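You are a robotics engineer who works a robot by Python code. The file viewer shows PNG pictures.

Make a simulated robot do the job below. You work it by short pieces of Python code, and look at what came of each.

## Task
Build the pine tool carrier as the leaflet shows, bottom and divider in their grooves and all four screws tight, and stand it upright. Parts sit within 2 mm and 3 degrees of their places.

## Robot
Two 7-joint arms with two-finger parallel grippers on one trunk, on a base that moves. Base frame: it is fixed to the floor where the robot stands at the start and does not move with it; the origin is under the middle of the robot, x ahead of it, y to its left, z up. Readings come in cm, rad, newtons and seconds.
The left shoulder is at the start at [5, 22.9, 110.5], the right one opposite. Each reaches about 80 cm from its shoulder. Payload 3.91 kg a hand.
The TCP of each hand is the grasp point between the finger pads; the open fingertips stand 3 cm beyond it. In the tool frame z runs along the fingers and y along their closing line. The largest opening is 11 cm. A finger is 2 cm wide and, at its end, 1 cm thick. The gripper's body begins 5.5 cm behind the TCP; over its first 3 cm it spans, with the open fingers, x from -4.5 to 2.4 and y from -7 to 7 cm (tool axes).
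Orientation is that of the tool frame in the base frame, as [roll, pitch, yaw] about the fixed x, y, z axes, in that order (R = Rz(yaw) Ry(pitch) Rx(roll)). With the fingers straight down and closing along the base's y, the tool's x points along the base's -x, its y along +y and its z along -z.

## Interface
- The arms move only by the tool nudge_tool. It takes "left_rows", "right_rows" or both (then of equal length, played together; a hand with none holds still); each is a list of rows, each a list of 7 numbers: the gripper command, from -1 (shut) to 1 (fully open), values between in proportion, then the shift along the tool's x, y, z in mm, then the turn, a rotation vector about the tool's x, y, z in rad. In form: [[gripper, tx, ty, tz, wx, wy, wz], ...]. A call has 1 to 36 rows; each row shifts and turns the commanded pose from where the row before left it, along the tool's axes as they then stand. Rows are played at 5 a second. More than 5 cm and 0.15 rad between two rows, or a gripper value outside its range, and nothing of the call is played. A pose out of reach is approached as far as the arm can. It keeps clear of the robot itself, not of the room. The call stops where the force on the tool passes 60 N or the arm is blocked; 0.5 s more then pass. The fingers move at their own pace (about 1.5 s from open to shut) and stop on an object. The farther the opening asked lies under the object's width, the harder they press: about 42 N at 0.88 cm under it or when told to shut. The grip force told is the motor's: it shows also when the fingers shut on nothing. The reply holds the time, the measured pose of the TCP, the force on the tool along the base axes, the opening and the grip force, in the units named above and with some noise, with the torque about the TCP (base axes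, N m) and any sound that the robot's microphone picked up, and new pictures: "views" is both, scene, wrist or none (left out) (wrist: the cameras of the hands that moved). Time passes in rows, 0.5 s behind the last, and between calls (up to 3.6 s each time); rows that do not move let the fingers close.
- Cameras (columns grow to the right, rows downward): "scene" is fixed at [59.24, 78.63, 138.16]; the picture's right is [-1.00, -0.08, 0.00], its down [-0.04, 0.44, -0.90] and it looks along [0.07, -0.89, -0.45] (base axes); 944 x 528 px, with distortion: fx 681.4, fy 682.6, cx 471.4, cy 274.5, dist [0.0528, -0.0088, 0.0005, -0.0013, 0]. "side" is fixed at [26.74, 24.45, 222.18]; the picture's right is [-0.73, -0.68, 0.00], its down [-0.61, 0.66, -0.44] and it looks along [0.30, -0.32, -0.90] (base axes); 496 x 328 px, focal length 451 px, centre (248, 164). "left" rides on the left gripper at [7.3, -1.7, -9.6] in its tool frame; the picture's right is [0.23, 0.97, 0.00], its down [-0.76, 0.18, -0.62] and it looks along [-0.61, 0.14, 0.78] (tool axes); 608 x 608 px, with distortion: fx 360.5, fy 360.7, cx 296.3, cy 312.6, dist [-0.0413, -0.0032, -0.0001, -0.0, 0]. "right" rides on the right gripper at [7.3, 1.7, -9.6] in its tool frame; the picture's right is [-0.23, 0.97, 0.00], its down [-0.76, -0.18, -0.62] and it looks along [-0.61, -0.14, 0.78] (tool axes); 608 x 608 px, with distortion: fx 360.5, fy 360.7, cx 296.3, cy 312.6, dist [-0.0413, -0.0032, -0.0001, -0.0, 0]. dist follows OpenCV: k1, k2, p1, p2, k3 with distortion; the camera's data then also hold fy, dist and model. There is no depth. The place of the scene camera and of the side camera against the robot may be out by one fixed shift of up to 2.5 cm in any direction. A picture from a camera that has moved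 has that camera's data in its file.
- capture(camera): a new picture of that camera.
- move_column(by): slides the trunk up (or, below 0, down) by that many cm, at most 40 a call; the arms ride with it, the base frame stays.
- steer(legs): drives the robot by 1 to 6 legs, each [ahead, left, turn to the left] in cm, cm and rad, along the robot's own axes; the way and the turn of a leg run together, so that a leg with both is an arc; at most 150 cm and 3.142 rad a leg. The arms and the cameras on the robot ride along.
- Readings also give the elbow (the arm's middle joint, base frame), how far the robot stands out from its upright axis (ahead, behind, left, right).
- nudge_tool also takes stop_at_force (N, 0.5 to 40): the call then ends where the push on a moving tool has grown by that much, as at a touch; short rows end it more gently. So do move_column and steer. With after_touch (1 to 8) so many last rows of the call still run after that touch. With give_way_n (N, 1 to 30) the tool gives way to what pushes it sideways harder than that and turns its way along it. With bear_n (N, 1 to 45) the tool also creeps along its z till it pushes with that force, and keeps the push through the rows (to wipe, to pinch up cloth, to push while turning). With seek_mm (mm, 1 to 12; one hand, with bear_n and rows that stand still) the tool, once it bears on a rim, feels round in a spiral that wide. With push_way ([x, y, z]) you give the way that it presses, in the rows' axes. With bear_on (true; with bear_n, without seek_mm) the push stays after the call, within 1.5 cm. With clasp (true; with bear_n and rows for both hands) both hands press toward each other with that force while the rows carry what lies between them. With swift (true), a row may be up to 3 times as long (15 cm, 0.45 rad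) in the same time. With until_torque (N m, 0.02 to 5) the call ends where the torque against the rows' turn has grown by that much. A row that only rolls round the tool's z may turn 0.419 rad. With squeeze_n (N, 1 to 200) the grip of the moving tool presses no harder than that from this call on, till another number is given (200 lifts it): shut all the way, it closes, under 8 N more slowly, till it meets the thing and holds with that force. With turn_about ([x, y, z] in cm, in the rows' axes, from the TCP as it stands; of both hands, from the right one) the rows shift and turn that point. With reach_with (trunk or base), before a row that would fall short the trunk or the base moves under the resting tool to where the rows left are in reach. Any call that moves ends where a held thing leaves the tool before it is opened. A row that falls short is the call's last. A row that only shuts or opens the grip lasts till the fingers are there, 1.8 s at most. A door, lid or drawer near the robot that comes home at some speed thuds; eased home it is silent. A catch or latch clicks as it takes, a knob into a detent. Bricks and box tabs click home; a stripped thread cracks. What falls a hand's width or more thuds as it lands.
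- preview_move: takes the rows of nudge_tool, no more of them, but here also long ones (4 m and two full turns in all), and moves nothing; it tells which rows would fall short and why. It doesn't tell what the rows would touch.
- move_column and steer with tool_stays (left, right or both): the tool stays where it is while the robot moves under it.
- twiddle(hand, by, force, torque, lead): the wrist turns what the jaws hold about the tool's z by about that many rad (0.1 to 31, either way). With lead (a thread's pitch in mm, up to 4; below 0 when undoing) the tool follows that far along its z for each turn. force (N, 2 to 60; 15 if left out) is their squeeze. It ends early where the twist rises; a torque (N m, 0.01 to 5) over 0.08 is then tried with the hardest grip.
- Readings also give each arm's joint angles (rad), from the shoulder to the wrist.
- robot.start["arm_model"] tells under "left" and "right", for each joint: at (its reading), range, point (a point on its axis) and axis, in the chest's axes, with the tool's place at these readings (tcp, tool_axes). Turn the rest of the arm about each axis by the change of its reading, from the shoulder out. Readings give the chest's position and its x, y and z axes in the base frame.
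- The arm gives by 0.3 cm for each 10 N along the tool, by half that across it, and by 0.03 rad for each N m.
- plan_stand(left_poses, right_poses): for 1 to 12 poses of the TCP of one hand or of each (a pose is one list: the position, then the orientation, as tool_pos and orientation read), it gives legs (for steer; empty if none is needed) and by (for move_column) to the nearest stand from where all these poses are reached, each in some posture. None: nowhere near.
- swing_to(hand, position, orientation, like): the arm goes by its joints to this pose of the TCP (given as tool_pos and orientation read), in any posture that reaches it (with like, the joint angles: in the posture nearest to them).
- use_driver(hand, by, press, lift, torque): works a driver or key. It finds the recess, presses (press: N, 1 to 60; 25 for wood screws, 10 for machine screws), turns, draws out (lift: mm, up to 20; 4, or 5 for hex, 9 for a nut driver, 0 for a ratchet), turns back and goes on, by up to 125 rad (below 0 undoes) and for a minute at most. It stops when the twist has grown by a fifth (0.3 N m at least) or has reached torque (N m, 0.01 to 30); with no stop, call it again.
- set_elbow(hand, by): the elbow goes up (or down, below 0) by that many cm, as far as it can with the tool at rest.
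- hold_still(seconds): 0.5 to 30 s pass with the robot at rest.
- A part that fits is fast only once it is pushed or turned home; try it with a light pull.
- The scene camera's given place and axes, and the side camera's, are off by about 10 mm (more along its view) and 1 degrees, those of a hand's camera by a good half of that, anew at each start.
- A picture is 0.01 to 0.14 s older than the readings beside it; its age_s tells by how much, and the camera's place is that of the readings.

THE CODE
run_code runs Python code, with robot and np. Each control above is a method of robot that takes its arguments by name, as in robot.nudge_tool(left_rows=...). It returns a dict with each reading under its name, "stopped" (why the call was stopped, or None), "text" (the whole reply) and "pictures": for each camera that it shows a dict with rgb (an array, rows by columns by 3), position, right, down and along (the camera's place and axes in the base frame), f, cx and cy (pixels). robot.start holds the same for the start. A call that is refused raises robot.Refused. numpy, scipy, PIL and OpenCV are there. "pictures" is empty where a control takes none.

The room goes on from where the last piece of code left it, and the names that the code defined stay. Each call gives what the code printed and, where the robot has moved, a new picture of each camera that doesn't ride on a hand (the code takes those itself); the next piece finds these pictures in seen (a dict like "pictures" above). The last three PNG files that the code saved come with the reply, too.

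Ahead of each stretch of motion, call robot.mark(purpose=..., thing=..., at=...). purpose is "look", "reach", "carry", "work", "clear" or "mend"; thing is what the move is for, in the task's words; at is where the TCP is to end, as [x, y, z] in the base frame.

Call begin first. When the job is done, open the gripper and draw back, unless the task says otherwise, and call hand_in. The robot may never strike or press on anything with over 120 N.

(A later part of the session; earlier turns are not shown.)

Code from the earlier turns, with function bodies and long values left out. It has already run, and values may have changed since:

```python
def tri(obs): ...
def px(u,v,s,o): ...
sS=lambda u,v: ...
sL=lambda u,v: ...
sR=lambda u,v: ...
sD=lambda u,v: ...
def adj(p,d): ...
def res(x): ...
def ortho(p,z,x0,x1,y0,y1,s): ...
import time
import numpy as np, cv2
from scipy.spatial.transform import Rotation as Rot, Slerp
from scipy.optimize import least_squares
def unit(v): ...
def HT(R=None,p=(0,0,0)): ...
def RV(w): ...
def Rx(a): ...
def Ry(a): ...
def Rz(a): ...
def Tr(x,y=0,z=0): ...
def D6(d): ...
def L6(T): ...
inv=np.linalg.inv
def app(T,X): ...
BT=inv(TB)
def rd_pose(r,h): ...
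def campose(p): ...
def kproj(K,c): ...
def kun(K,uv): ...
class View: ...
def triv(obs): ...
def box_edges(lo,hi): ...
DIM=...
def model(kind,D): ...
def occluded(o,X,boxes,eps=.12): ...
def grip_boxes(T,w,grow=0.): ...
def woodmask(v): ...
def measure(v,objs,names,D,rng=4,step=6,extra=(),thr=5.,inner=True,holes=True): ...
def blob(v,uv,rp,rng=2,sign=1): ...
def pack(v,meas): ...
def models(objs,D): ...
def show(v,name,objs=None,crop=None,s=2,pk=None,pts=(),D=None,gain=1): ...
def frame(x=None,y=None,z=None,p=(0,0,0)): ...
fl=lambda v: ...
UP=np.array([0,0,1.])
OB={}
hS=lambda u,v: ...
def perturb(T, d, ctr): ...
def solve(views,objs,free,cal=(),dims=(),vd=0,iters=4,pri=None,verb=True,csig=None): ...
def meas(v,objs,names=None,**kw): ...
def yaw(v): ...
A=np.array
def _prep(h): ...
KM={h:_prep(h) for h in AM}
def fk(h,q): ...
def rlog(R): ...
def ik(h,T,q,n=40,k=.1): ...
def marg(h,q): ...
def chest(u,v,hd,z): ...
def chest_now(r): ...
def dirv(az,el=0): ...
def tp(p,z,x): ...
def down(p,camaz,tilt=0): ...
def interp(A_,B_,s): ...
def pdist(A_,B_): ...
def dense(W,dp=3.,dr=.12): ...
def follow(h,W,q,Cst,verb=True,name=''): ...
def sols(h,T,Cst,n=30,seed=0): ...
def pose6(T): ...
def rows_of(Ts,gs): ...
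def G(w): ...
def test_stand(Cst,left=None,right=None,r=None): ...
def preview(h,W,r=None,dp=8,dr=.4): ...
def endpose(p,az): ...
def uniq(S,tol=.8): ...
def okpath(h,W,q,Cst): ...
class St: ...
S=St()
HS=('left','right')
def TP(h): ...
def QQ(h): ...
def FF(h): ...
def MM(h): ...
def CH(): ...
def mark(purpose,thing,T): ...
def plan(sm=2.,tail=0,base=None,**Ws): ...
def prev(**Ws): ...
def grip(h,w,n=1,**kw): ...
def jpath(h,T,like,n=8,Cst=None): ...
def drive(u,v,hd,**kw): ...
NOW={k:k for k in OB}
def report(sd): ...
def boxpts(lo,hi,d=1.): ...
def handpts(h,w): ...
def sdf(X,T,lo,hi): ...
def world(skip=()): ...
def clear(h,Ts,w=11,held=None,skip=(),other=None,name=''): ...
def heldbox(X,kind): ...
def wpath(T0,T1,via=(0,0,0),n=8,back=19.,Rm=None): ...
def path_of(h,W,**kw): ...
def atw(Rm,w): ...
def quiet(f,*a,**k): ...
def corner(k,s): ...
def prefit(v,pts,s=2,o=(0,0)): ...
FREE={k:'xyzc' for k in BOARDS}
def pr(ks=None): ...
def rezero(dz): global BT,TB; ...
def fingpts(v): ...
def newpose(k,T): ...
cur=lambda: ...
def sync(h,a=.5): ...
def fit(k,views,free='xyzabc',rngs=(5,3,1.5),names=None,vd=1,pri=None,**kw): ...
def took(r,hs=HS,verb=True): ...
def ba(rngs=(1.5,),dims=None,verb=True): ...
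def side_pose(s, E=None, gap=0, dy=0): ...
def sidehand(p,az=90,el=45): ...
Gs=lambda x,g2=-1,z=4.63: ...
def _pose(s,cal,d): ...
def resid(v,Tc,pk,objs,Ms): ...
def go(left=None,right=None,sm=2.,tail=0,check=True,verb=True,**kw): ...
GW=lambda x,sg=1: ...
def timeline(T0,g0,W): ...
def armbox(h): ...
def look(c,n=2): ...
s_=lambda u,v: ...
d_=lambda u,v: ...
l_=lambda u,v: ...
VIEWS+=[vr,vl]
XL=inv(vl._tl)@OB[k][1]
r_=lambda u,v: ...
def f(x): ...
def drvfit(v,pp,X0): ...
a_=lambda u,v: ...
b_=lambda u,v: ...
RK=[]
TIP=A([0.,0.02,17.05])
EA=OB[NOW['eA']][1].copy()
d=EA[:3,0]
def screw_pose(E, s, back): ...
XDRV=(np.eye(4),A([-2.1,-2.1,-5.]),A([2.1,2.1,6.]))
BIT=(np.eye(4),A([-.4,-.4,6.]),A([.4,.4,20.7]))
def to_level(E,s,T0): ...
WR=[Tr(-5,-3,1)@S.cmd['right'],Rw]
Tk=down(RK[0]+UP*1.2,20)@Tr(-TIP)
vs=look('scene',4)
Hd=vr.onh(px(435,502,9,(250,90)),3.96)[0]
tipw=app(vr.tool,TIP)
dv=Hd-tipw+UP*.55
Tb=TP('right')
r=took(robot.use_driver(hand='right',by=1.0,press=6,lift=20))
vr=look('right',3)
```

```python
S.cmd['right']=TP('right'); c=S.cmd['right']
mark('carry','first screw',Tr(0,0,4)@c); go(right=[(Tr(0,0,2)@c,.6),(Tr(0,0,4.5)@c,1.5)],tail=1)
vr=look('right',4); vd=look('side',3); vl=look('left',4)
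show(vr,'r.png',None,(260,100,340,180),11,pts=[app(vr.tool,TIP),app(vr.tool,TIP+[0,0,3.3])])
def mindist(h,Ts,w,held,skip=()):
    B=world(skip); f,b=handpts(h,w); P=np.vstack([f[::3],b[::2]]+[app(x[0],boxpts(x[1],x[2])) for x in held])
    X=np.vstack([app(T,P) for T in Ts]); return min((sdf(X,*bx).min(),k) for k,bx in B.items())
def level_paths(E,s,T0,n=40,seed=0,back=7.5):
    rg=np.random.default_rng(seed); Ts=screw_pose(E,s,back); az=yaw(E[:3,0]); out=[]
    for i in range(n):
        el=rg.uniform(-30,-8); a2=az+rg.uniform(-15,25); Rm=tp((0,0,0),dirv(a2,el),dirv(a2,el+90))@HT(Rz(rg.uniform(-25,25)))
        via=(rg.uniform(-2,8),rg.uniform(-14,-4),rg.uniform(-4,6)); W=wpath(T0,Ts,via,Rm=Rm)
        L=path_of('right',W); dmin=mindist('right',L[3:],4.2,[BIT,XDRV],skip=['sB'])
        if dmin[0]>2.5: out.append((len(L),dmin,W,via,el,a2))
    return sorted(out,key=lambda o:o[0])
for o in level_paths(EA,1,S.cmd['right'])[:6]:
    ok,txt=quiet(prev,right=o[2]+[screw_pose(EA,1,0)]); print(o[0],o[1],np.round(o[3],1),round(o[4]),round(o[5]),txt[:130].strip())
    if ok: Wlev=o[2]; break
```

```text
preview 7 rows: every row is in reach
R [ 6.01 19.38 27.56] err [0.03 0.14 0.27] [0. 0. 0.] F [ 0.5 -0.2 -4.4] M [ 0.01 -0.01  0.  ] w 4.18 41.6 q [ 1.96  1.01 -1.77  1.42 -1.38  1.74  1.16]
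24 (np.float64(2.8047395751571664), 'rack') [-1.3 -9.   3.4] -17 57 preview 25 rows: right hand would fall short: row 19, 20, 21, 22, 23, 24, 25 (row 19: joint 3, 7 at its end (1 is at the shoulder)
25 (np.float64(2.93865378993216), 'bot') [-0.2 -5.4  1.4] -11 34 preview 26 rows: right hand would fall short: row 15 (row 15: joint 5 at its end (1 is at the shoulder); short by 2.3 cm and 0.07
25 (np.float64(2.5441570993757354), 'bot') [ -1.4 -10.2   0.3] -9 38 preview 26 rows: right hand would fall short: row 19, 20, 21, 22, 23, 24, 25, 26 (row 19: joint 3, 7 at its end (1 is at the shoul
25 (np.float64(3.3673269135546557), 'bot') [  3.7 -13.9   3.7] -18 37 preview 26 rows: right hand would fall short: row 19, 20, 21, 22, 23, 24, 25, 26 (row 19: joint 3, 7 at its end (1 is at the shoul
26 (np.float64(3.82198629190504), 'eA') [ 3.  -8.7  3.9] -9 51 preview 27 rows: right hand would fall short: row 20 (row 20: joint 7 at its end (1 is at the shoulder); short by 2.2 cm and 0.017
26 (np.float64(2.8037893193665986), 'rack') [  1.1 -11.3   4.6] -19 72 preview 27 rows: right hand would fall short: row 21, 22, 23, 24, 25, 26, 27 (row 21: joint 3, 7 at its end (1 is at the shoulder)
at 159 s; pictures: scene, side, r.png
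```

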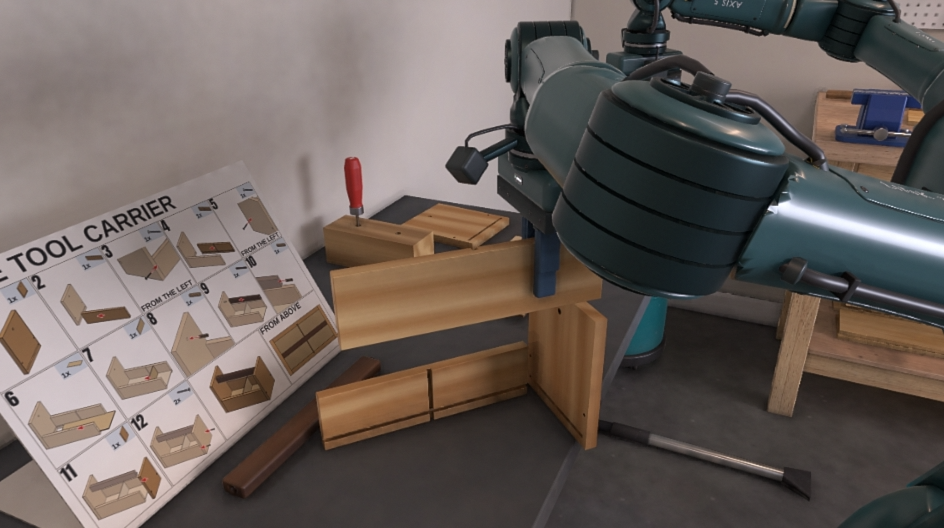

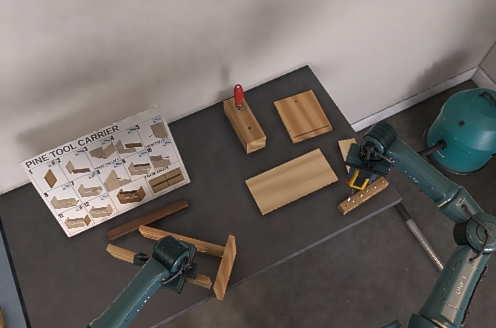

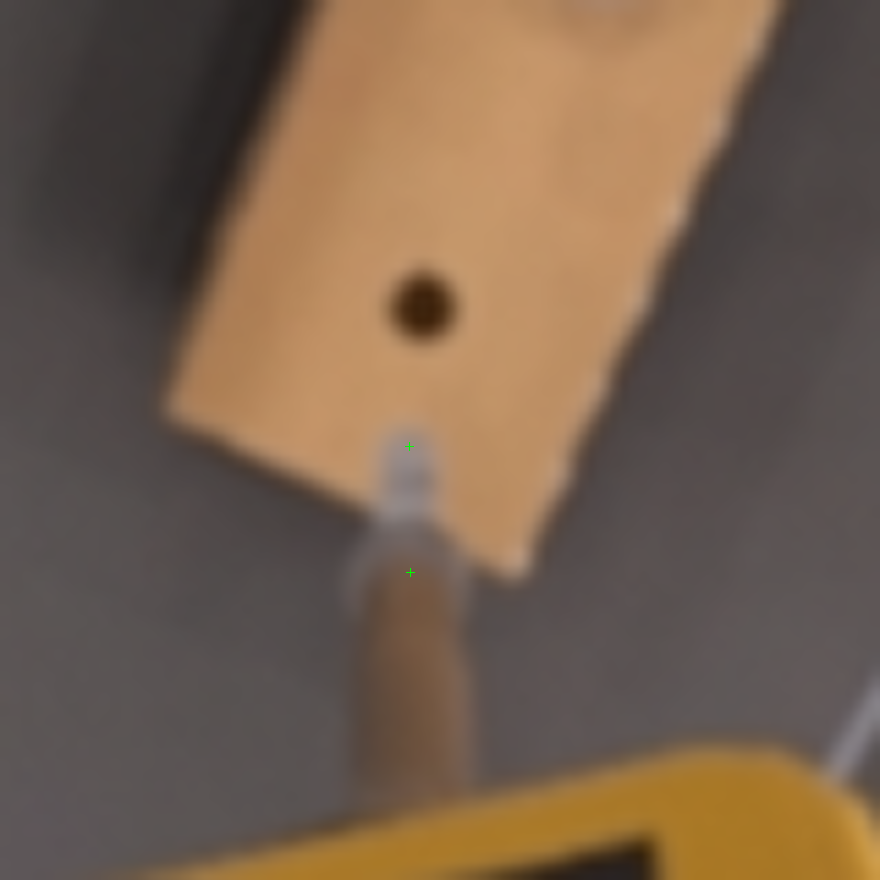

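```python
def jpath2(h,T,like,pw,n=10,q0=None):
    Cst=CH(); q0=QQ(h) if q0 is None else q0; q1,er=ik(h,inv(Cst)@T,like,30,k=0); assert er<5e-3,er
    return [Cst@fk(h,q0+(q1-q0)*s**A(pw))[0] for s in np.linspace(0,1,n+1)[1:-1]]+[T],q1
def find_path(h,T,like,w,held,n=60,seed=0,dmin=2.5,skip=(),after=(),tries=8,start=3):
    rg=np.random.default_rng(seed); out=[]
    for i in range(n):
        pw=np.exp(rg.uniform(-.7,.7,7)*min(1,i/5)); W,q1=jpath2(h,T,like,pw); L=path_of(h,W); dm=mindist(h,L[start:],w,held,skip)
        ln=sum(pdist(a,b)[0] for a,b in zip(L[:-1],L[1:]))
        if dm[0]>dmin: out.append((len(L)+ln/10,dm,W,pw,q1))
    out.sort(key=lambda o:o[0]); print(len(out),'clear ways')
    for o in out[:tries]:
        ok,txt=quiet(prev,**{h:o[2]+list(after)}); print(round(o[0],1),o[1],np.round(o[3],1),txt[:120].strip())
        if ok: print(np.round(o[4],2),np.round([w[:3,3] for w in o[2]]).tolist()); return o[2]
Ts=screw_pose(EA,1,7.)
Wlev=find_path('right',Ts,[0.6,1.08,-1.7,2.15,-2.02,-0.7,-0.3],4.2,[BIT,XDRV],skip=['sB'],after=[screw_pose(EA,1,0)],dmin=2.5)
```

```text
0 clear ways
at 159 s; pictures: none, as the robot has not moved
```

```python
for pw in([1]*7,[1.5,1,1,1,1,.6,.8],[2,1,1,.7,1,.5,.8]):
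    W,q1=jpath2('right',Ts,[0.6,1.08,-1.7,2.15,-2.02,-0.7,-0.3],pw); print(np.round(q1,2)); print(np.round([app(w,TIP+[0,0,3.3]) for w in W]).tolist()); clear('right',path_of('right',W)[3:],4.2,BIT,skip=['sB']); prev(right=W+[screw_pose(EA,1,0)])
```

```text
[ 0.36  1.13 -1.7   2.21 -1.89 -0.76 -0.82]
[[10.0, 23.0, -0.0], [12.0, 28.0, -7.0], [12.0, 34.0, -12.0], [11.0, 41.0, -16.0], [9.0, 48.0, -17.0], [6.0, 55.0, -16.0], [2.0, 60.0, -13.0], [-1.0, 64.0, -8.0], [-3.0, 65.0, -2.0], [-4.0, 64.0, 5.0]]
clear right  [('held', 'table', -1.5, 2), ('fing', 'table', -1.5, 9), ('body', 'table', -0.8, 10), ('held', 'eA', 2.1, 16), ('held', 'rack', 2.4, 0)]
preview 23 rows: every row is in reach
[ 0.36  1.13 -1.7   2.21 -1.89 -0.76 -0.82]
[[26.0, 29.0, 11.0], [31.0, 35.0, 12.0], [32.0, 41.0, 12.0], [31.0, 47.0, 10.0], [27.0, 52.0, 8.0], [21.0, 57.0, 6.0], [15.0, 60.0, 4.0], [8.0, 63.0, 3.0], [2.0, 64.0, 4.0], [-4.0, 64.0, 5.0]]
clear right  [('held', 'eA', -0.7, 17), ('held', 'sA', -0.4, 17), ('body', 'table', 2.9, 17), ('held', 'table', 3.0, 18), ('fing', 'table', 4.7, 18)]
preview 27 rows: every row is in reach
[ 0.36  1.13 -1.7   2.21 -1.89 -0.76 -0.82]
[[29.0, 35.0, 16.0], [33.0, 42.0, 22.0], [32.0, 48.0, 25.0], [30.0, 53.0, 26.0], [27.0, 57.0, 24.0], [22.0, 60.0, 21.0], [17.0, 62.0, 17.0], [10.0, 64.0, 12.0], [3.0, 64.0, 8.0], [-4.0, 64.0, 5.0]]
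clear right  [('held', 'eA', -0.4, 20), ('held', 'sA', 3.7, 20), ('held', 'table', 5.5, 24)]
preview 29 rows: every row is in reach
at 159 s; pictures: scene, side
```

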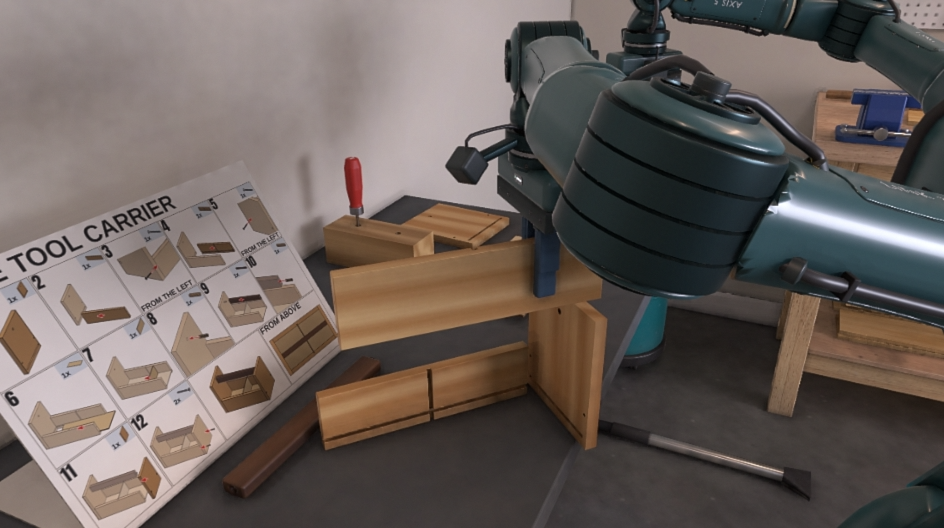

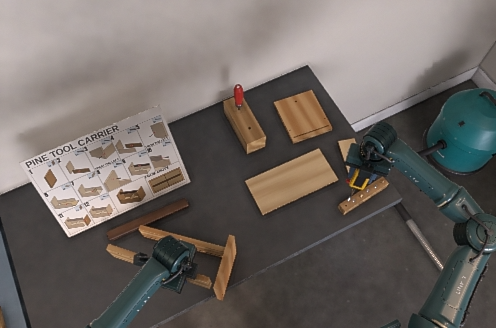

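```python
lib6=r'''
from scipy.sparse import lil_matrix
def keypts(h,w,held):
    A=np.array; sg=-1 if h=='left' else 1
    P=[[x,s*(w/2+1.2),z] for x in(-1,1) for s in(-1,1) for z in(3,-1)]+[[x,y,z] for x in(-3,2.6) for y in(-7,0,7) for z in(-5.5,-10.5)]+[[-4.6,0,-6]]
    P+=[[x,y,z] for x,y in((4.5,0),(-4.5,0),(0,4.5),(0,-4.5)) for z in(-15,-22)]+[[10.5,1.7*sg,-10],[7,1.7*sg,-8.5]]
    P=[A(P,float)]+[app(x[0],boxpts(x[1],x[2],3.)) for x in held]
    return np.vstack(P)
def optpath(h,T,like,w,held=(),skip=(),m=3.,n=12,q0=None,T0=None,pw=None,extra=None,lead=(0,0,0),Cst=None,nfev=25):
    A=np.array; Cst=CH() if Cst is None else Cst; q0=QQ(h) if q0 is None else A(q0)
    if T0 is not None: q0,er=ik(h,inv(Cst)@T0,q0,30,k=0)
    q1,er=ik(h,inv(Cst)@T,like,40,k=0); assert er<5e-3,er
    B=world(skip); B.update(extra or {})
    o='left' if h=='right' else 'right'
    Ti=A([inv(b[0]) for b in B.values()]); cc=A([(b[1]+b[2])/2 for b in B.values()]); hh=A([(b[2]-b[1])/2 for b in B.values()])
    P=keypts(h,w,held); lim=KM[h]['lim']; Ci=inv(Cst)
    def dist(X):
        p=np.einsum('bij,nj->bni',Ti[:,:3,:3],X)+Ti[:,None,:3,3]; q=np.abs(p-cc[:,None])-hh[:,None]
        return (np.linalg.norm(np.maximum(q,0),axis=2)+np.minimum(q.max(2),0)).min(0)
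    def state(q):
        F,J,Ax=fk(h,q); T_=Cst@F; X=app(T_,P); Jw=app(Cst,J); arm=A([Jw[3]*(1-s)+Jw[5]*s for s in(0,.33,.66)])
        Xc=np.vstack([app(F,P[8:31]),J[3],J[5]]); rb=np.hypot(Xc[:,0],Xc[:,1]*.9)
        return np.r_[dist(X),dist(arm)-5,rb-17],app(T_,lead)
    d0,d1=state(q0)[0],state(q1)[0]; ss=np.linspace(0,1,n+1)
    def f(x):
        Q=np.vstack([q0,x.reshape(-1,7),q1]); R=[]; st=[state(q) for q in Q]; L=A([s[1] for s in st])
        for i in range(1,n):
            need=np.minimum(m,np.minimum(d0+2.*i,d1+2.*(n-i)))
            R.append(np.r_[np.maximum(need-st[i][0],0)*.6,np.maximum(need-state((Q[i]+Q[i+1])/2)[0]-(1 if i==n-1 else 0),0)*.6,np.maximum(.15-np.minimum(Q[i]-lim[:,0],lim[:,1]-Q[i]),0)*20,
                      (Q[i+1]-2*Q[i]+Q[i-1])*5,(L[i+1]-2*L[i]+L[i-1])*.25,(Q[i]-Q[i-1])*1.5,(L[i]-L[i-1])*.08])
        return np.concatenate(R)
    x0=A([q0+(q1-q0)*s**A(pw if pw is not None else 1.) for s in ss[1:-1]]).ravel(); mm=len(f(x0))//(n-1)
    sp=lil_matrix((mm*(n-1),7*(n-1)),dtype=int)
    for i in range(n-1): sp[mm*i:mm*(i+1),7*max(i-1,0):7*min(i+2,n-1)]=1
    so=least_squares(f,x0,jac_sparsity=sp,max_nfev=nfev); Q=so.x.reshape(-1,7)
    print('opt cost %.2f'%so.cost,'q1',np.round(q1,2))
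    return [Cst@fk(h,q)[0] for q in Q]+[T]
def otherboxes(h,T=None,w=None):
    """boxes of the hand h (and its arm as it stands) as obstacles for the other"""
    A=np.array; now=T is None; T=TP(h) if now else T; w=S.r[h+'_width'] if w is None else w; sg=-1 if h=='left' else 1
    B=grip_boxes(T,w)+[(T,A([-4.5,-4.5,-23.5]),A([4.5,4.5,-11.])),(T,A([5.5,1.7*sg-2,-13.]),A([10.5,1.7*sg+2,-8.5]))]+(armbox(h)[2:] if now else [])
    return {'o%d'%i:b for i,b in enumerate(B)}
'''
open('lib6.py','w').write(lib6); exec(lib6)
t=time.time()
Wlev=optpath('right',Ts,[0.6,1.08,-1.7,2.15,-2.02,-0.7,-0.3],4.2,[BIT],m=4,pw=[1.5,1,1,1,1,.6,.8],lead=(0,0,20),extra=otherboxes('left')); print(time.time()-t)
print(np.round([app(w,TIP+[0,0,3.3]) for w in Wlev]).tolist()); clear('right',path_of('right',Wlev)[2:],4.2,BIT,skip=['sB']); prev(right=Wlev+[screw_pose(EA,1,0)])
```

```text
opt cost 2.41 q1 [ 0.36  1.13 -1.7   2.21 -1.89 -0.76 -0.82]
12.027076482772827
[[8.0, 25.0, 6.0], [9.0, 30.0, 6.0], [10.0, 34.0, 5.0], [10.0, 38.0, 5.0], [10.0, 42.0, 5.0], [9.0, 45.0, 5.0], [8.0, 48.0, 5.0], [6.0, 51.0, 5.0], [4.0, 54.0, 5.0], [1.0, 57.0, 5.0], [-1.0, 60.0, 4.0], [-4.0, 64.0, 5.0]]
clear right  [('held', 'rack', 1.5, 0), ('held', 'eA', 3.4, 18), ('held', 'table', 4.0, 15), ('held', 'bot', 6.0, 7)]
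preview 22 rows: right hand would fall short: row 15 (row 15: the arm can't take that pose from this posture; short by 1.0 cm and 0.035 rad; another posture of the arm reaches the last pose; with reach_with the robot looks for a place from which the rows are in reach)
at 159 s; pictures: scene, side
```

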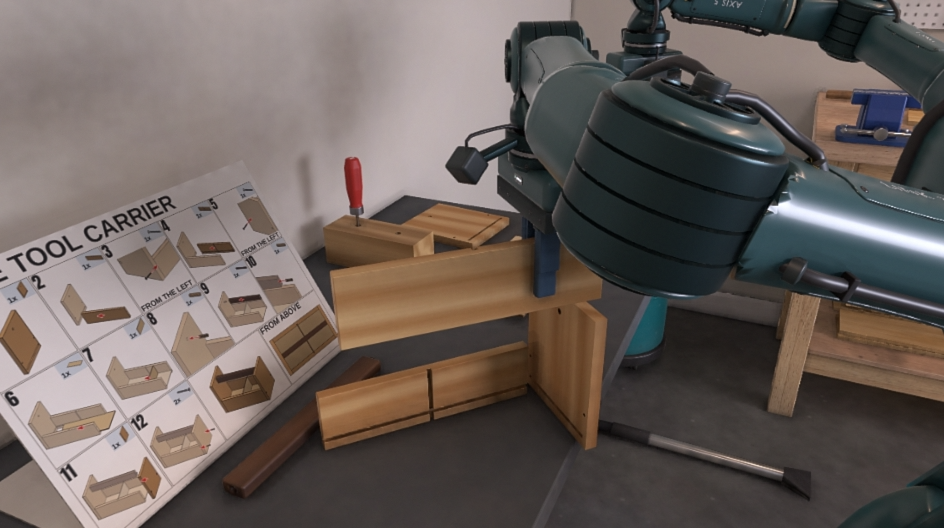

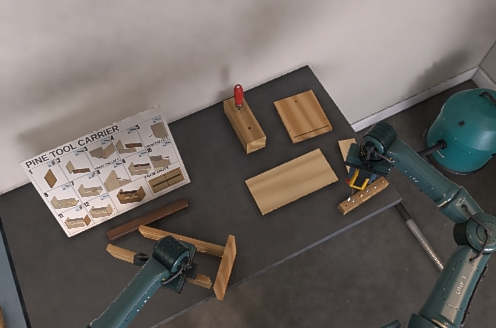

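```python
Lp=side_pose(1,EA,1.0); TL_=Tr(0,0,.7)@Lp@inv(XL)
WL=[(Tr(*(d*1.5+UP*6))@TL_,2.5),(TL_,1.2)]
for mm_,lk in((6,[0.6,1.08,-1.7,2.15,-2.02,-0.7,-0.3]),(6,[0.2,1.1,-1.4,2.2,-1.9,-0.55,-1.0]),(5,[0.8,1.1,-2.0,2.2,-2.0,-1.,-0.5])):
    Wlev=[(w,3) for w in optpath('right',Ts,lk,4.2,[BIT],m=mm_,pw=[1.5,1,1,1,1,.6,.8],lead=(0,0,20),extra=otherboxes('left'))]
    clear('right',path_of('right',Wlev)[3:],4.2,BIT,skip=['sB'])
    if prev(right=Wlev,left=WL): break
clear('left',path_of('left',WL),1.5,heldbox(XL,'side'),skip=['sB'])
```

```text
opt cost 2.86 q1 [ 0.36  1.13 -1.7   2.21 -1.89 -0.76 -0.82]
clear right  [('held', 'rack', 3.1, 0), ('held', 'eA', 3.4, 20), ('held', 'table', 5.3, 18)]
preview 23 rows: every row is in reach
clear left  [('held', 'table', 0.7, 13), ('held', 'eA', 0.9, 3), ('fing', 'table', 2.8, 13), ('body', 'eA', 3.5, 13)]
at 159 s; pictures: scene, side
```

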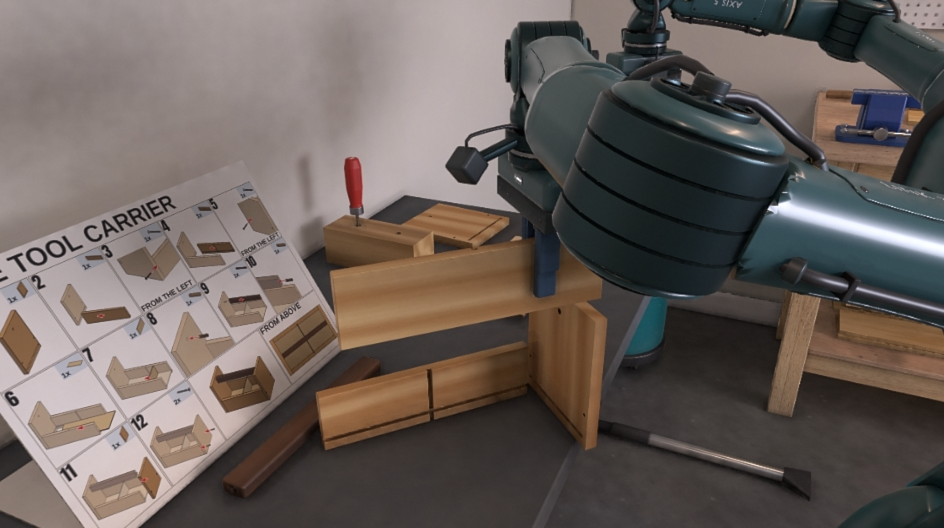

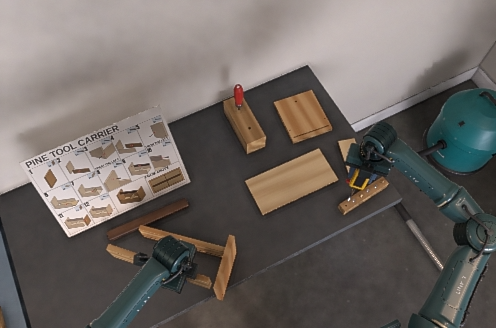

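```python
WL=[(Tr(*(d*2+UP*18))@TL_,2),(Tr(*(d*1.5+UP*5))@TL_,2.5),(TL_,1.2)]
clear('left',path_of('left',WL),1.5,heldbox(XL,'side'),skip=['sB'])
mark('carry','side board and first screw',Ts); go(left=WL,right=Wlev,tail=2)
k=newpose('sB',TP('left')@XL)
vr=look('right',4); vl=look('left',4); vs=look('scene',4)
show(vr,'r.png',cur(),(100,0,500,330),3,pts=[app(vr.tool,TIP+[0,0,3.3])]); show(vl,'l.png',cur(),s=2); show(vs,'s.png',cur(),(310,290,650,528),3.5)
```

```text
clear left  [('held', 'table', 0.7, 14), ('held', 'eA', 1.0, 14), ('fing', 'table', 2.8, 14), ('body', 'eA', 3.5, 14)]
preview 23 rows: every row is in reach
STOP: None {'left_mean force': [0.11, -0.09, -1.63], 'right_mean force': [-0.29, -0.01, -3.35]}
L [ 4.6  73.55  5.85] err [ 0.13 -0.14  0.03] [ 0.003 -0.002 -0.002] F [ 0.3 -0.2 -2. ] M [-0.06  0.05  0.02] w 1.46 41.9 q [ 1.61  0.65 -1.94  1.75 -1.61  1.22  2.  ]
R [-18.01  48.78   4.59] err [-0.04  0.06 -0.01] [ 0.002 -0.002 -0.   ] F [-0.7  0.4 -2.3] M [-0.08  0.04  0.02] w 4.18 41.6 q [ 0.73  1.07 -2.13  2.21 -1.77 -0.95 -0.88]
at 165 s; pictures: scene, side, r.png, l.png, s.png
```

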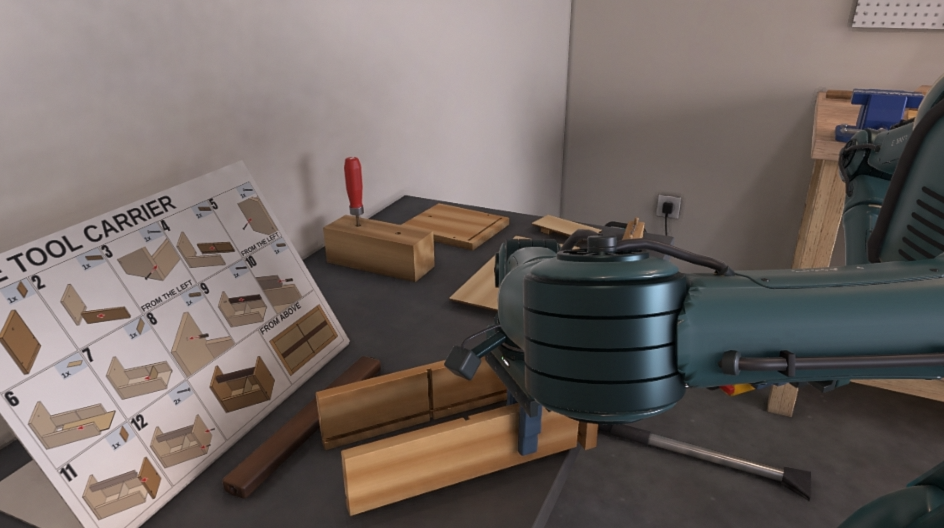

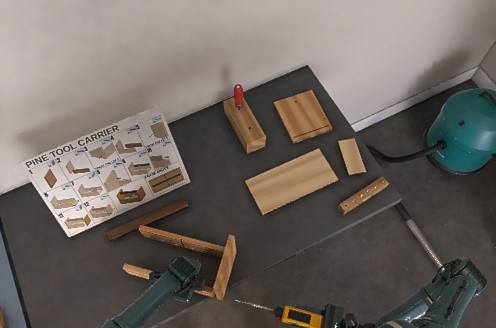

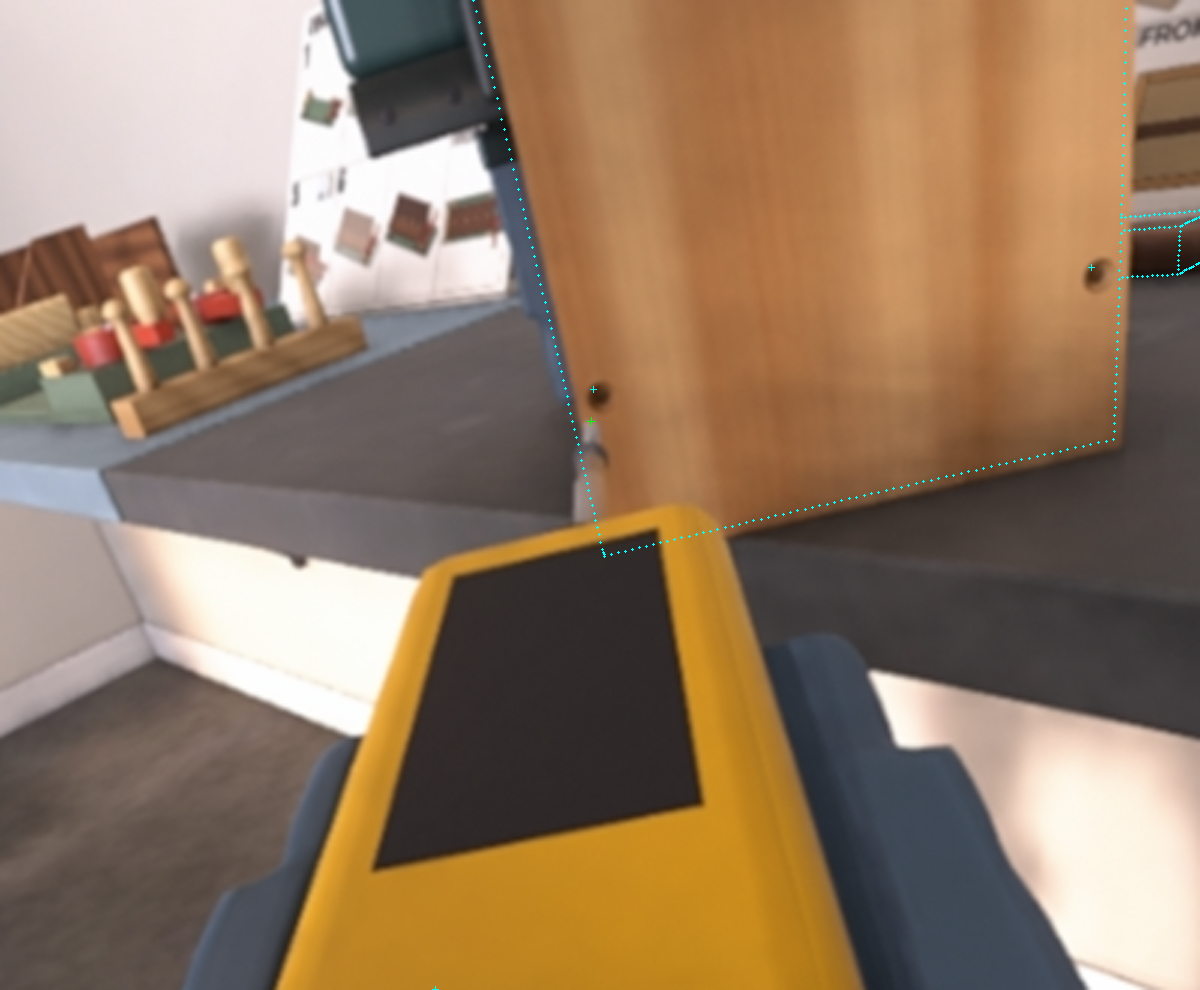

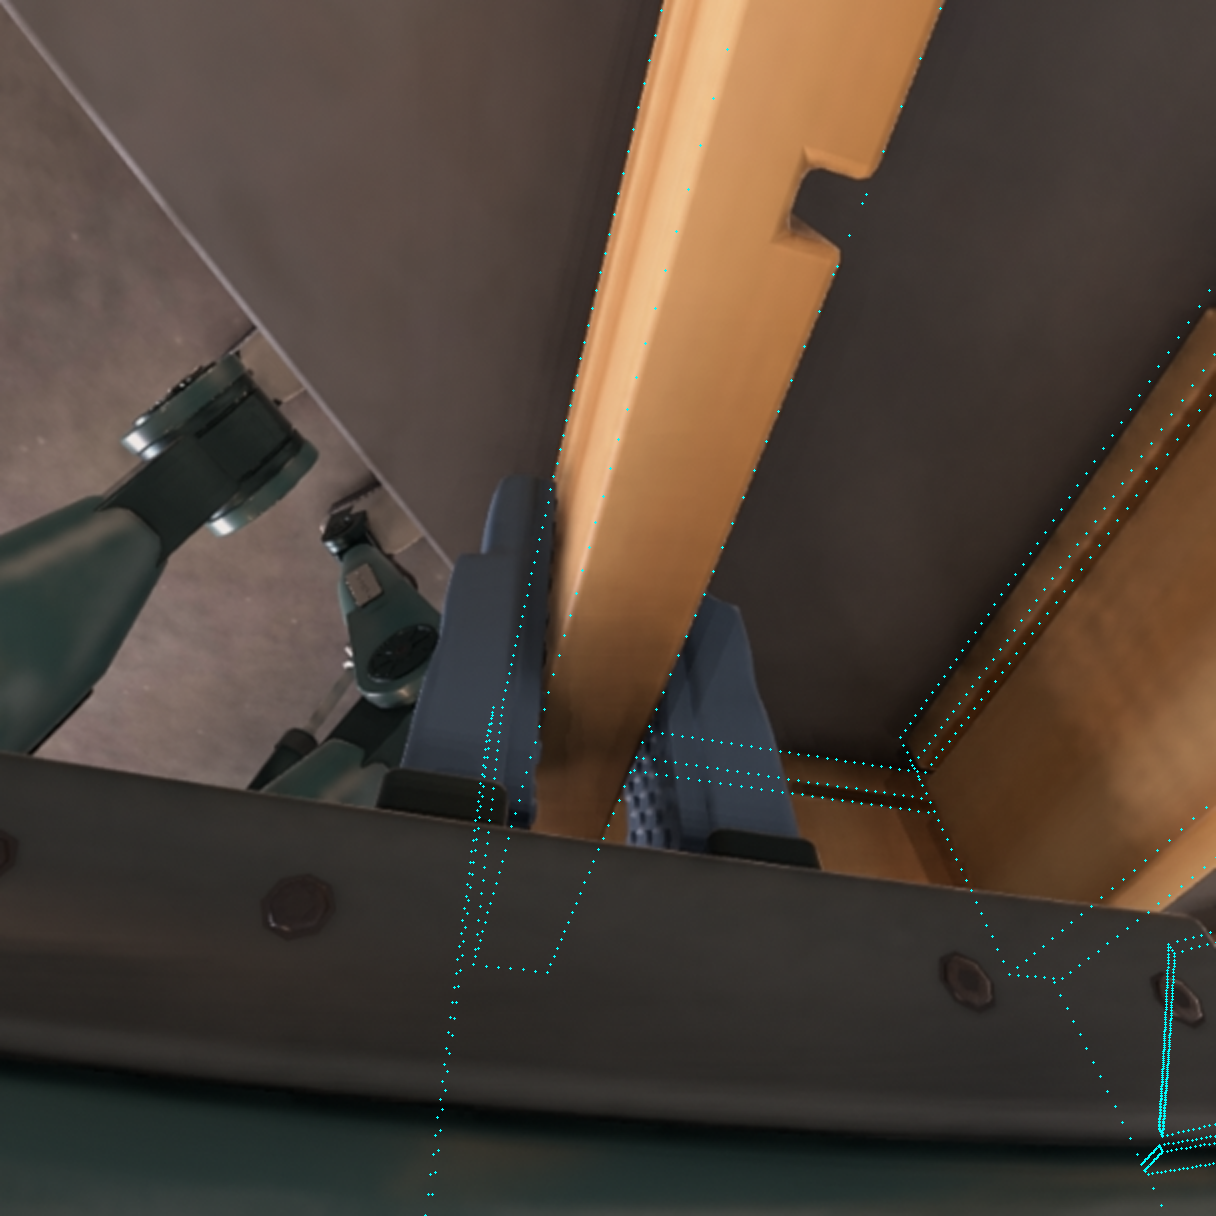

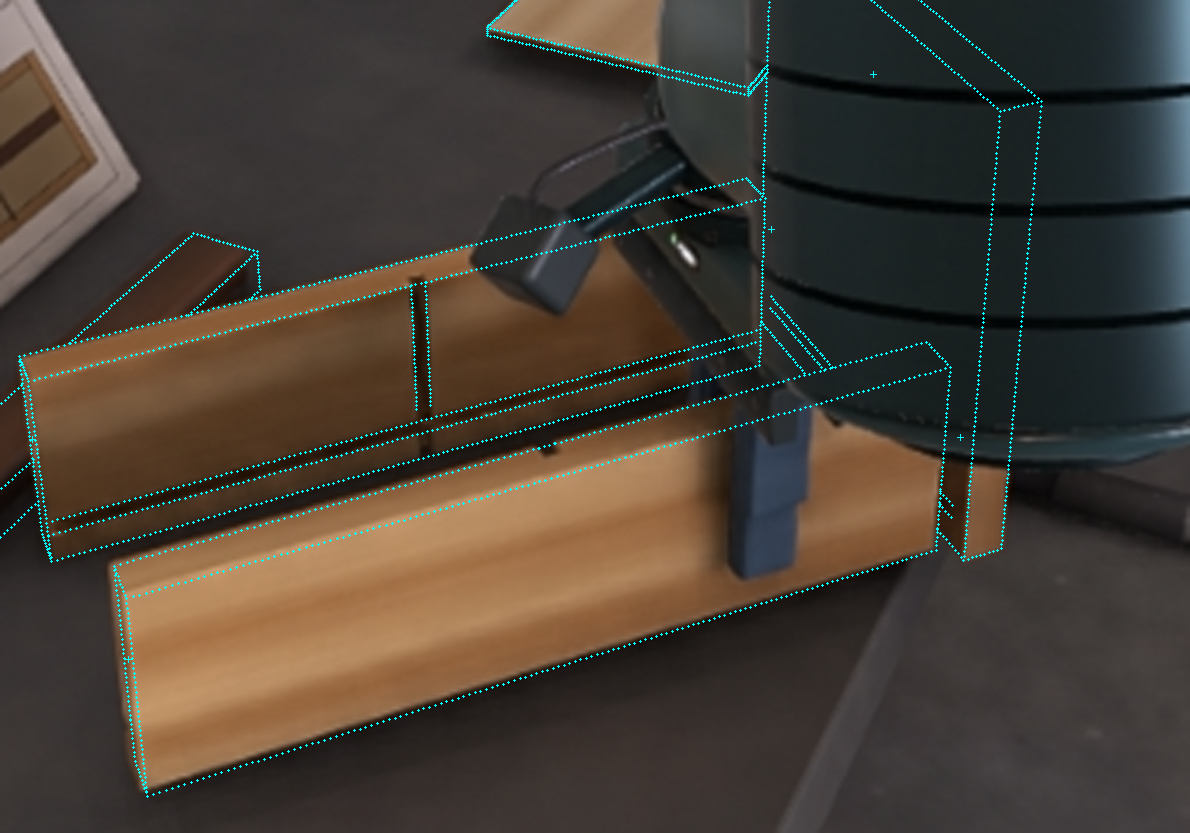

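```python
DRVOCC=lambda T:[(T,A([-2.3,-2.3,-5.]),A([2.3,2.3,6.3])),(T,A([-.6,-.6,6.]),A([.6,.6,21.]))]
kA=NOW['eA']; kS=NOW['sA']
vr.keys=[kA]; vr.extra+=DRVOCC(vr.tool); vl.keys=[k,kA,kS]; vl.tie=(k,1); vs.keys=[k,kA,kS]; FREE[k]='xyzabc'
for v in(vr,vl,vs): meas(v,OB,rng=4,thr=3,step=6)
VIEWS+=[vr,vl,vs]; ba((2.5,1.5)); pr([k,kA,kS]); print(vr.d,vl.d); XL=inv(vl._tl)@OB[k][1]; print(XL)
print('side vs place',L6(inv(side_pose(1,OB[kA][1]))@OB[k][1]))
show(vr,'r.png',{kA:OB[kA]},(250,0,500,200),5,pk=vr.pk); show(vs,'s.png',None,(330,390,610,528),5,pk=vs.pk)
```

```text
fit [('scene', 305, 0.09), ('side', 104, 0.04), ('left', 401, 0.15), ('right', 205, 0.11), ('left', 353, 0.11), ('right', 326, 0.12), ('left', 158, 0.25), ('right', 265, 0.11), ('right', 197, 0.09), ('scene', 91, 0.12), ('side', 27, 0.1), ('right', 154, 0.16), ('scene', 112, 0.12), ('right', 428, 0.04), ('scene', 61, 0.18), ('left', 162, 0.11), ('right', 339, 0.15), ('scene', 64, 0.14), ('left', 183, 0.11), ('right', 631, 0.07), ('left', 201, 0.12), ('left', 443, 0.11), ('scene', 40, 0.12), ('right', 166, 0.08), ('left', 169, 0.23), ('scene', 29, 0.2), ('left', 164, 0.1), ('right', 231, 0.1), ('right', 584, 0.11), ('left', 184, 0.17), ('right', 180, 0.1), ('left', 470, 0.12), ('right', 56, 0.11), ('left', 578, 0.09), ('scene', 186, 0.16)]
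fit [('scene', 313, 0.09), ('side', 104, 0.04), ('left', 401, 0.16), ('right', 204, 0.12), ('left', 352, 0.11), ('right', 331, 0.12), ('left', 155, 0.21), ('right', 260, 0.11), ('right', 197, 0.09), ('scene', 91, 0.1), ('side', 27, 0.11), ('right', 158, 0.12), ('scene', 110, 0.11), ('right', 428, 0.03), ('scene', 62, 0.14), ('left', 165, 0.11), ('right', 332, 0.14), ('scene', 64, 0.12), ('left', 184, 0.1), ('right', 630, 0.07), ('left', 192, 0.14), ('left', 444, 0.1), ('scene', 40, 0.13), ('right', 170, 0.08), ('left', 168, 0.18), ('scene', 29, 0.13), ('left', 165, 0.1), ('right', 233, 0.1), ('right', 584, 0.1), ('left', 178, 0.16), ('right', 180, 0.11), ('left', 451, 0.19), ('right', 55, 0.11), ('left', 541, 0.04), ('scene', 186, 0.12)]
{'W': (15.04, 0.02), 'H': (17.55, 0.02), 't': (1.47, 0.0), 'L': (26.92, 0.03), 'Hs': (7.47, 0.01), 'g0': (1.11, 0.0), 'g1': (1.65, 0.0), 'gw': (6.6, 0.0), 'sh': (4.61, 0.01), 'sy': (6.76, 0.01), 'dh': (14.91, 0.02), 'bl': (28.15, 0.03), 'bw': (13.16, 0.02), 'bt': (0.4, 0.0), 'dl': (13.04, 0.1), 'dH': (5.91, 0.04), 'dg': (0.26, 0.0), 'dx': (-0.0, 0.02), 'hw': (3.0, 0.0), 'ht': (1.8, 0.0)}
left [ 0.001 -0.1    0.514  0.001  0.007 -0.002] [0.015 0.035 0.04  0.001 0.001 0.001]
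right [-0.027  0.25   1.343  0.006 -0.005  0.004] [0.014 0.031 0.032 0.001 0.001 0.001]
scene [ 1.257  0.898  0.565 -0.005 -0.001  0.01 ] [0.092 0.077 0.102 0.001 0.001 0.001]
side [-0.426  0.575  1.679  0.    -0.003  0.006] [0.781 0.711 0.282 0.005 0.005 0.002]
sB4 [ 8.891 78.357  0.974] -131.98 up [-0.016  0.011  1.   ]
eA4 [ 4.169 63.085 -0.053] 48.04 up [0. 0. 1.]
sA3 [18.279 70.323  0.024] 48.1 up [0. 0. 1.]
[ 0.071 -0.079  0.035  0.001  0.001 -0.   ] [-0.04  -0.062  0.037  0.001  0.     0.   ]
[[-1.     0.001 -0.006  6.435]
 [ 0.001  1.    -0.001 -0.016]
 [ 0.006 -0.001 -1.     4.902]
 [ 0.     0.     0.     1.   ]]
side vs place [-1.055  0.065  1.027  0.011  0.016 -0.   ]
at 165 s; pictures: r.png, s.png
```

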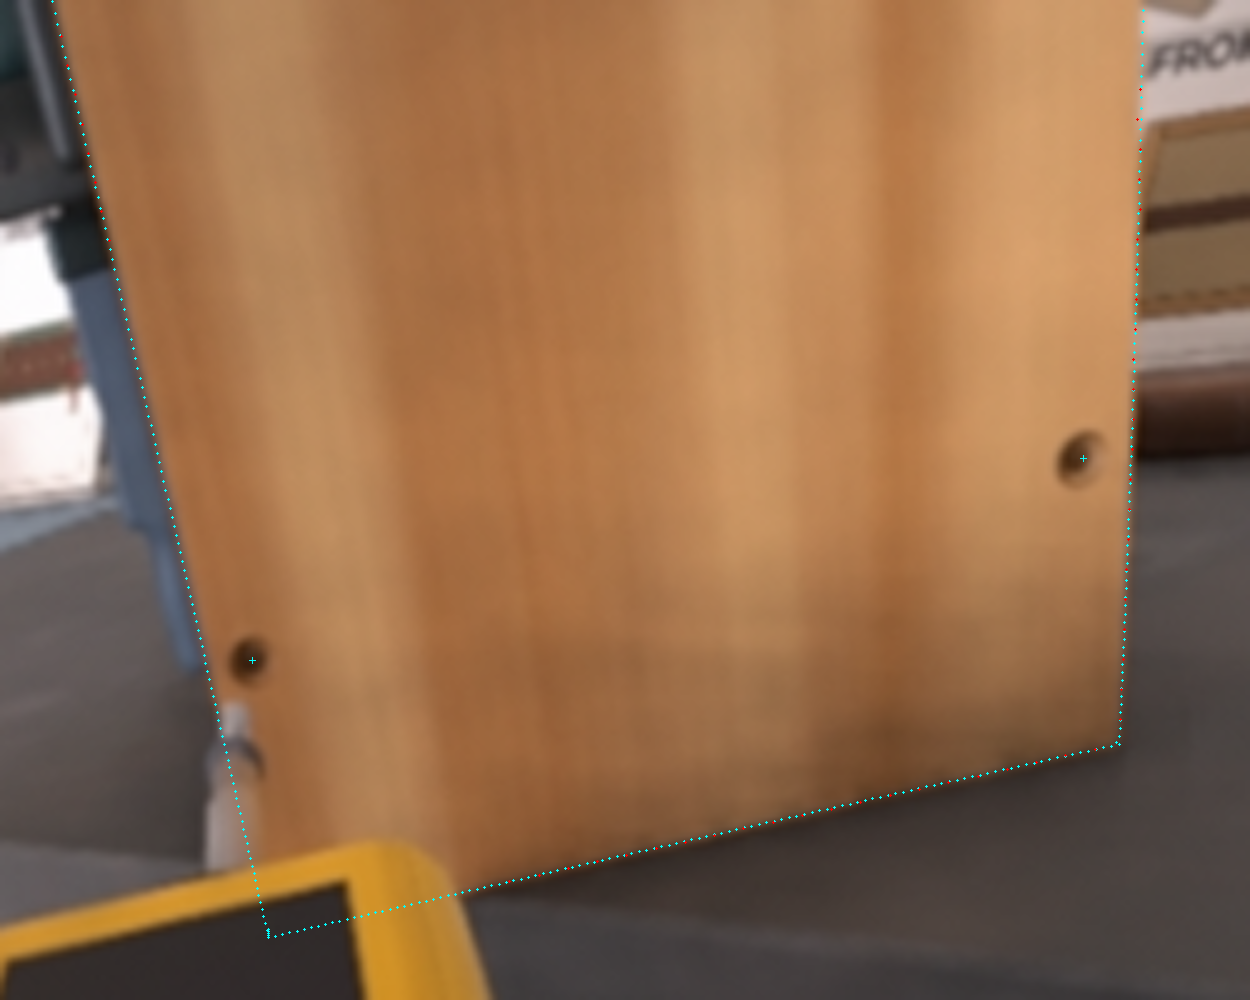

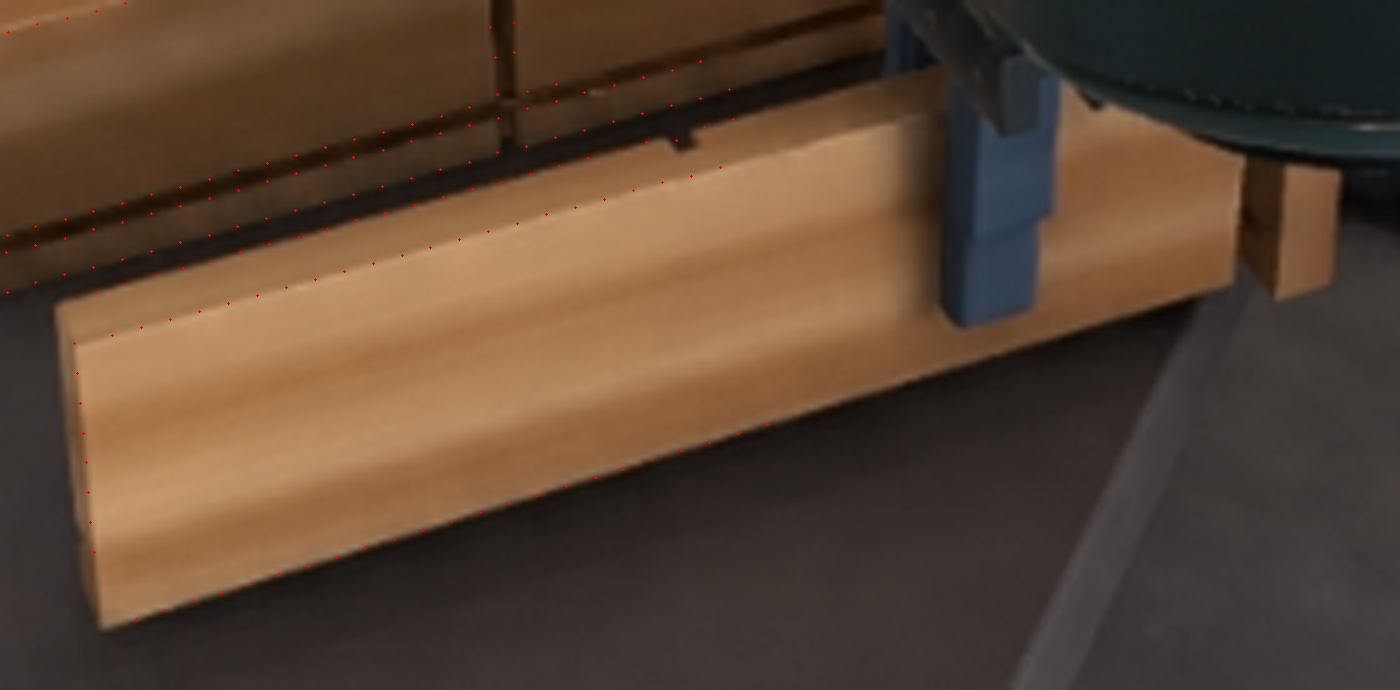

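```python
def aim(h,want,now): return want@inv(now)@S.cmd[h]
EA=OB[kA][1].copy(); EA[2,3]=0; d=EA[:3,0]; y=EA[:3,1]
T1=aim('left',Tr(0,0,.3)@side_pose(1,EA,.25),OB[k][1])
mark('carry','side board',T1); go(left=[(T1,.5)],check=False)
r=go(left=[(Tr(0,0,-.7)@T1,.12)],sm=0,check=False,stop_at_force=4)
def still(t=.5,n=3):
    """mean of a few readings at rest"""
    P={h:[] for h in HS}
    for i in range(n):
        took(robot.hold_still(seconds=t),verb=False)
        for h in HS: P[h].append(TP(h))
    for h in HS:
        T=HT(Rot.from_matrix([p[:3,:3] for p in P[h]]).mean().as_matrix(),np.mean([p[:3,3] for p in P[h]],0)); q=pose6(T)
        S.r[h+'_tool_pos']=q[:3]; S.r[h+'_orientation']=q[3:]
    print({h:np.round(BT[:3,:3]@A(S.r[h+'_mean force']),1) for h in HS})
still(n=2)
print('side vs place',L6(inv(side_pose(1,EA))@TP('left')@XL))
```

```text
L [ 4.01 73.01  5.37] err [ 0.04 -0.15  0.12] [ 0.001  0.001 -0.002] F [ 0.3 -0.8 -0.4] M [-0.08  0.04  0.  ] w 1.46 41.6 q [ 1.6   0.63 -1.94  1.74 -1.6   1.22  2.  ]
STOP stopped in row 5 (left hand): the force on the tool changed by as much as was asked; the commanded pose now li
L [ 3.97 72.95  5.02] err [-0.01 -0.21  0.  ] [ 0.006 -0.006 -0.004] F [-0.5 -0.4 -0.1] M [-0.02  0.    0.02] w 1.46 41.6 q [ 1.59  0.63 -1.94  1.75 -1.62  1.22  2.01]
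{'left': array([-0.6, -0.4,  0.4]), 'right': array([ 0.2, -0.1, -3.4])}
side vs place [-0.183  0.01   0.107 -0.003  0.002 -0.001]
at 168 s; pictures: scene, side
```

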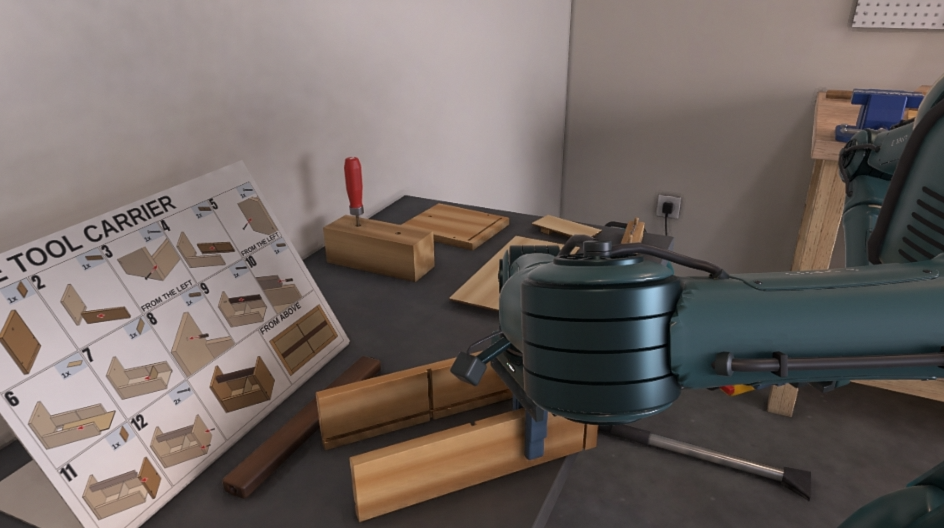

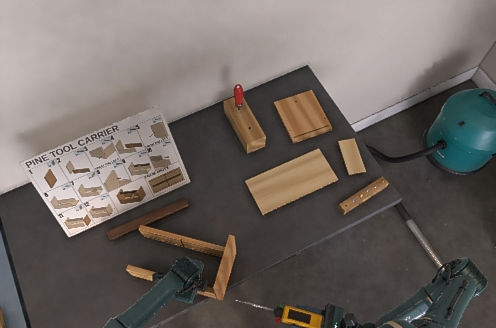

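```python
hole=app(OB[kA][1],[-1.5,DIM['sy'],DIM['sh']]); print('hole in tool',app(inv(vr._tl),hole))
want=screw_pose(OB[kA][1],1,3.3+1.0); TR_=aim('right',want,vr._tl)
TL_=Tr(*(-d*.2-UP*.12))@S.cmd['left']
mark('carry','side board and first screw',TR_)
go(left=[(TL_,.1)],right=[(TR_,1)],check=False); still(n=2)
k=newpose('sB',TP('left')@XL); kA=newpose('eA',OB[kA][1])
vr=look('right',6); vl=look('left',4); vs=look('scene',6); vd=look('side',6)
show(vr,'r.png',None,(265,95,345,185),11,pts=[app(vr.tool,TIP+[0,0,3.3]),hole]); show(vs,'s.png',{q:OB[q] for q in(k,kA)},(520,400,620,480),11); show(vd,'d.png',None,(195,270,275,320),14,pts=[app(vr.tool,TIP+[0,0,3.3]),app(vr.tool,TIP)])
```

```text
hole in tool [-0.181  0.247 23.932]
L [ 3.78 72.85  4.96] err [-0.06 -0.16  0.06] [ 0.007 -0.    -0.005] F [-0.1 -0.5 -0.1] M [ 0.17 -0.2  -0.05] w 1.46 42.3 q [ 1.59  0.63 -1.94  1.75 -1.62  1.22  2.01]
R [-16.39  50.77   4.63] err [-0.31  0.27  0.13] [ 0.004 -0.004 -0.002] F [ 0.7  0.1 -3.4] M [-0.    0.04 -0.04] w 4.18 41.9 q [ 0.73  1.   -2.08  2.19 -1.68 -0.92 -0.92]
{'left': array([ 0.8, -0.5, -0.2]), 'right': array([ 0. , -0.2, -3.2])}
at 171 s; pictures: scene, side, r.png, s.png, d.png
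```

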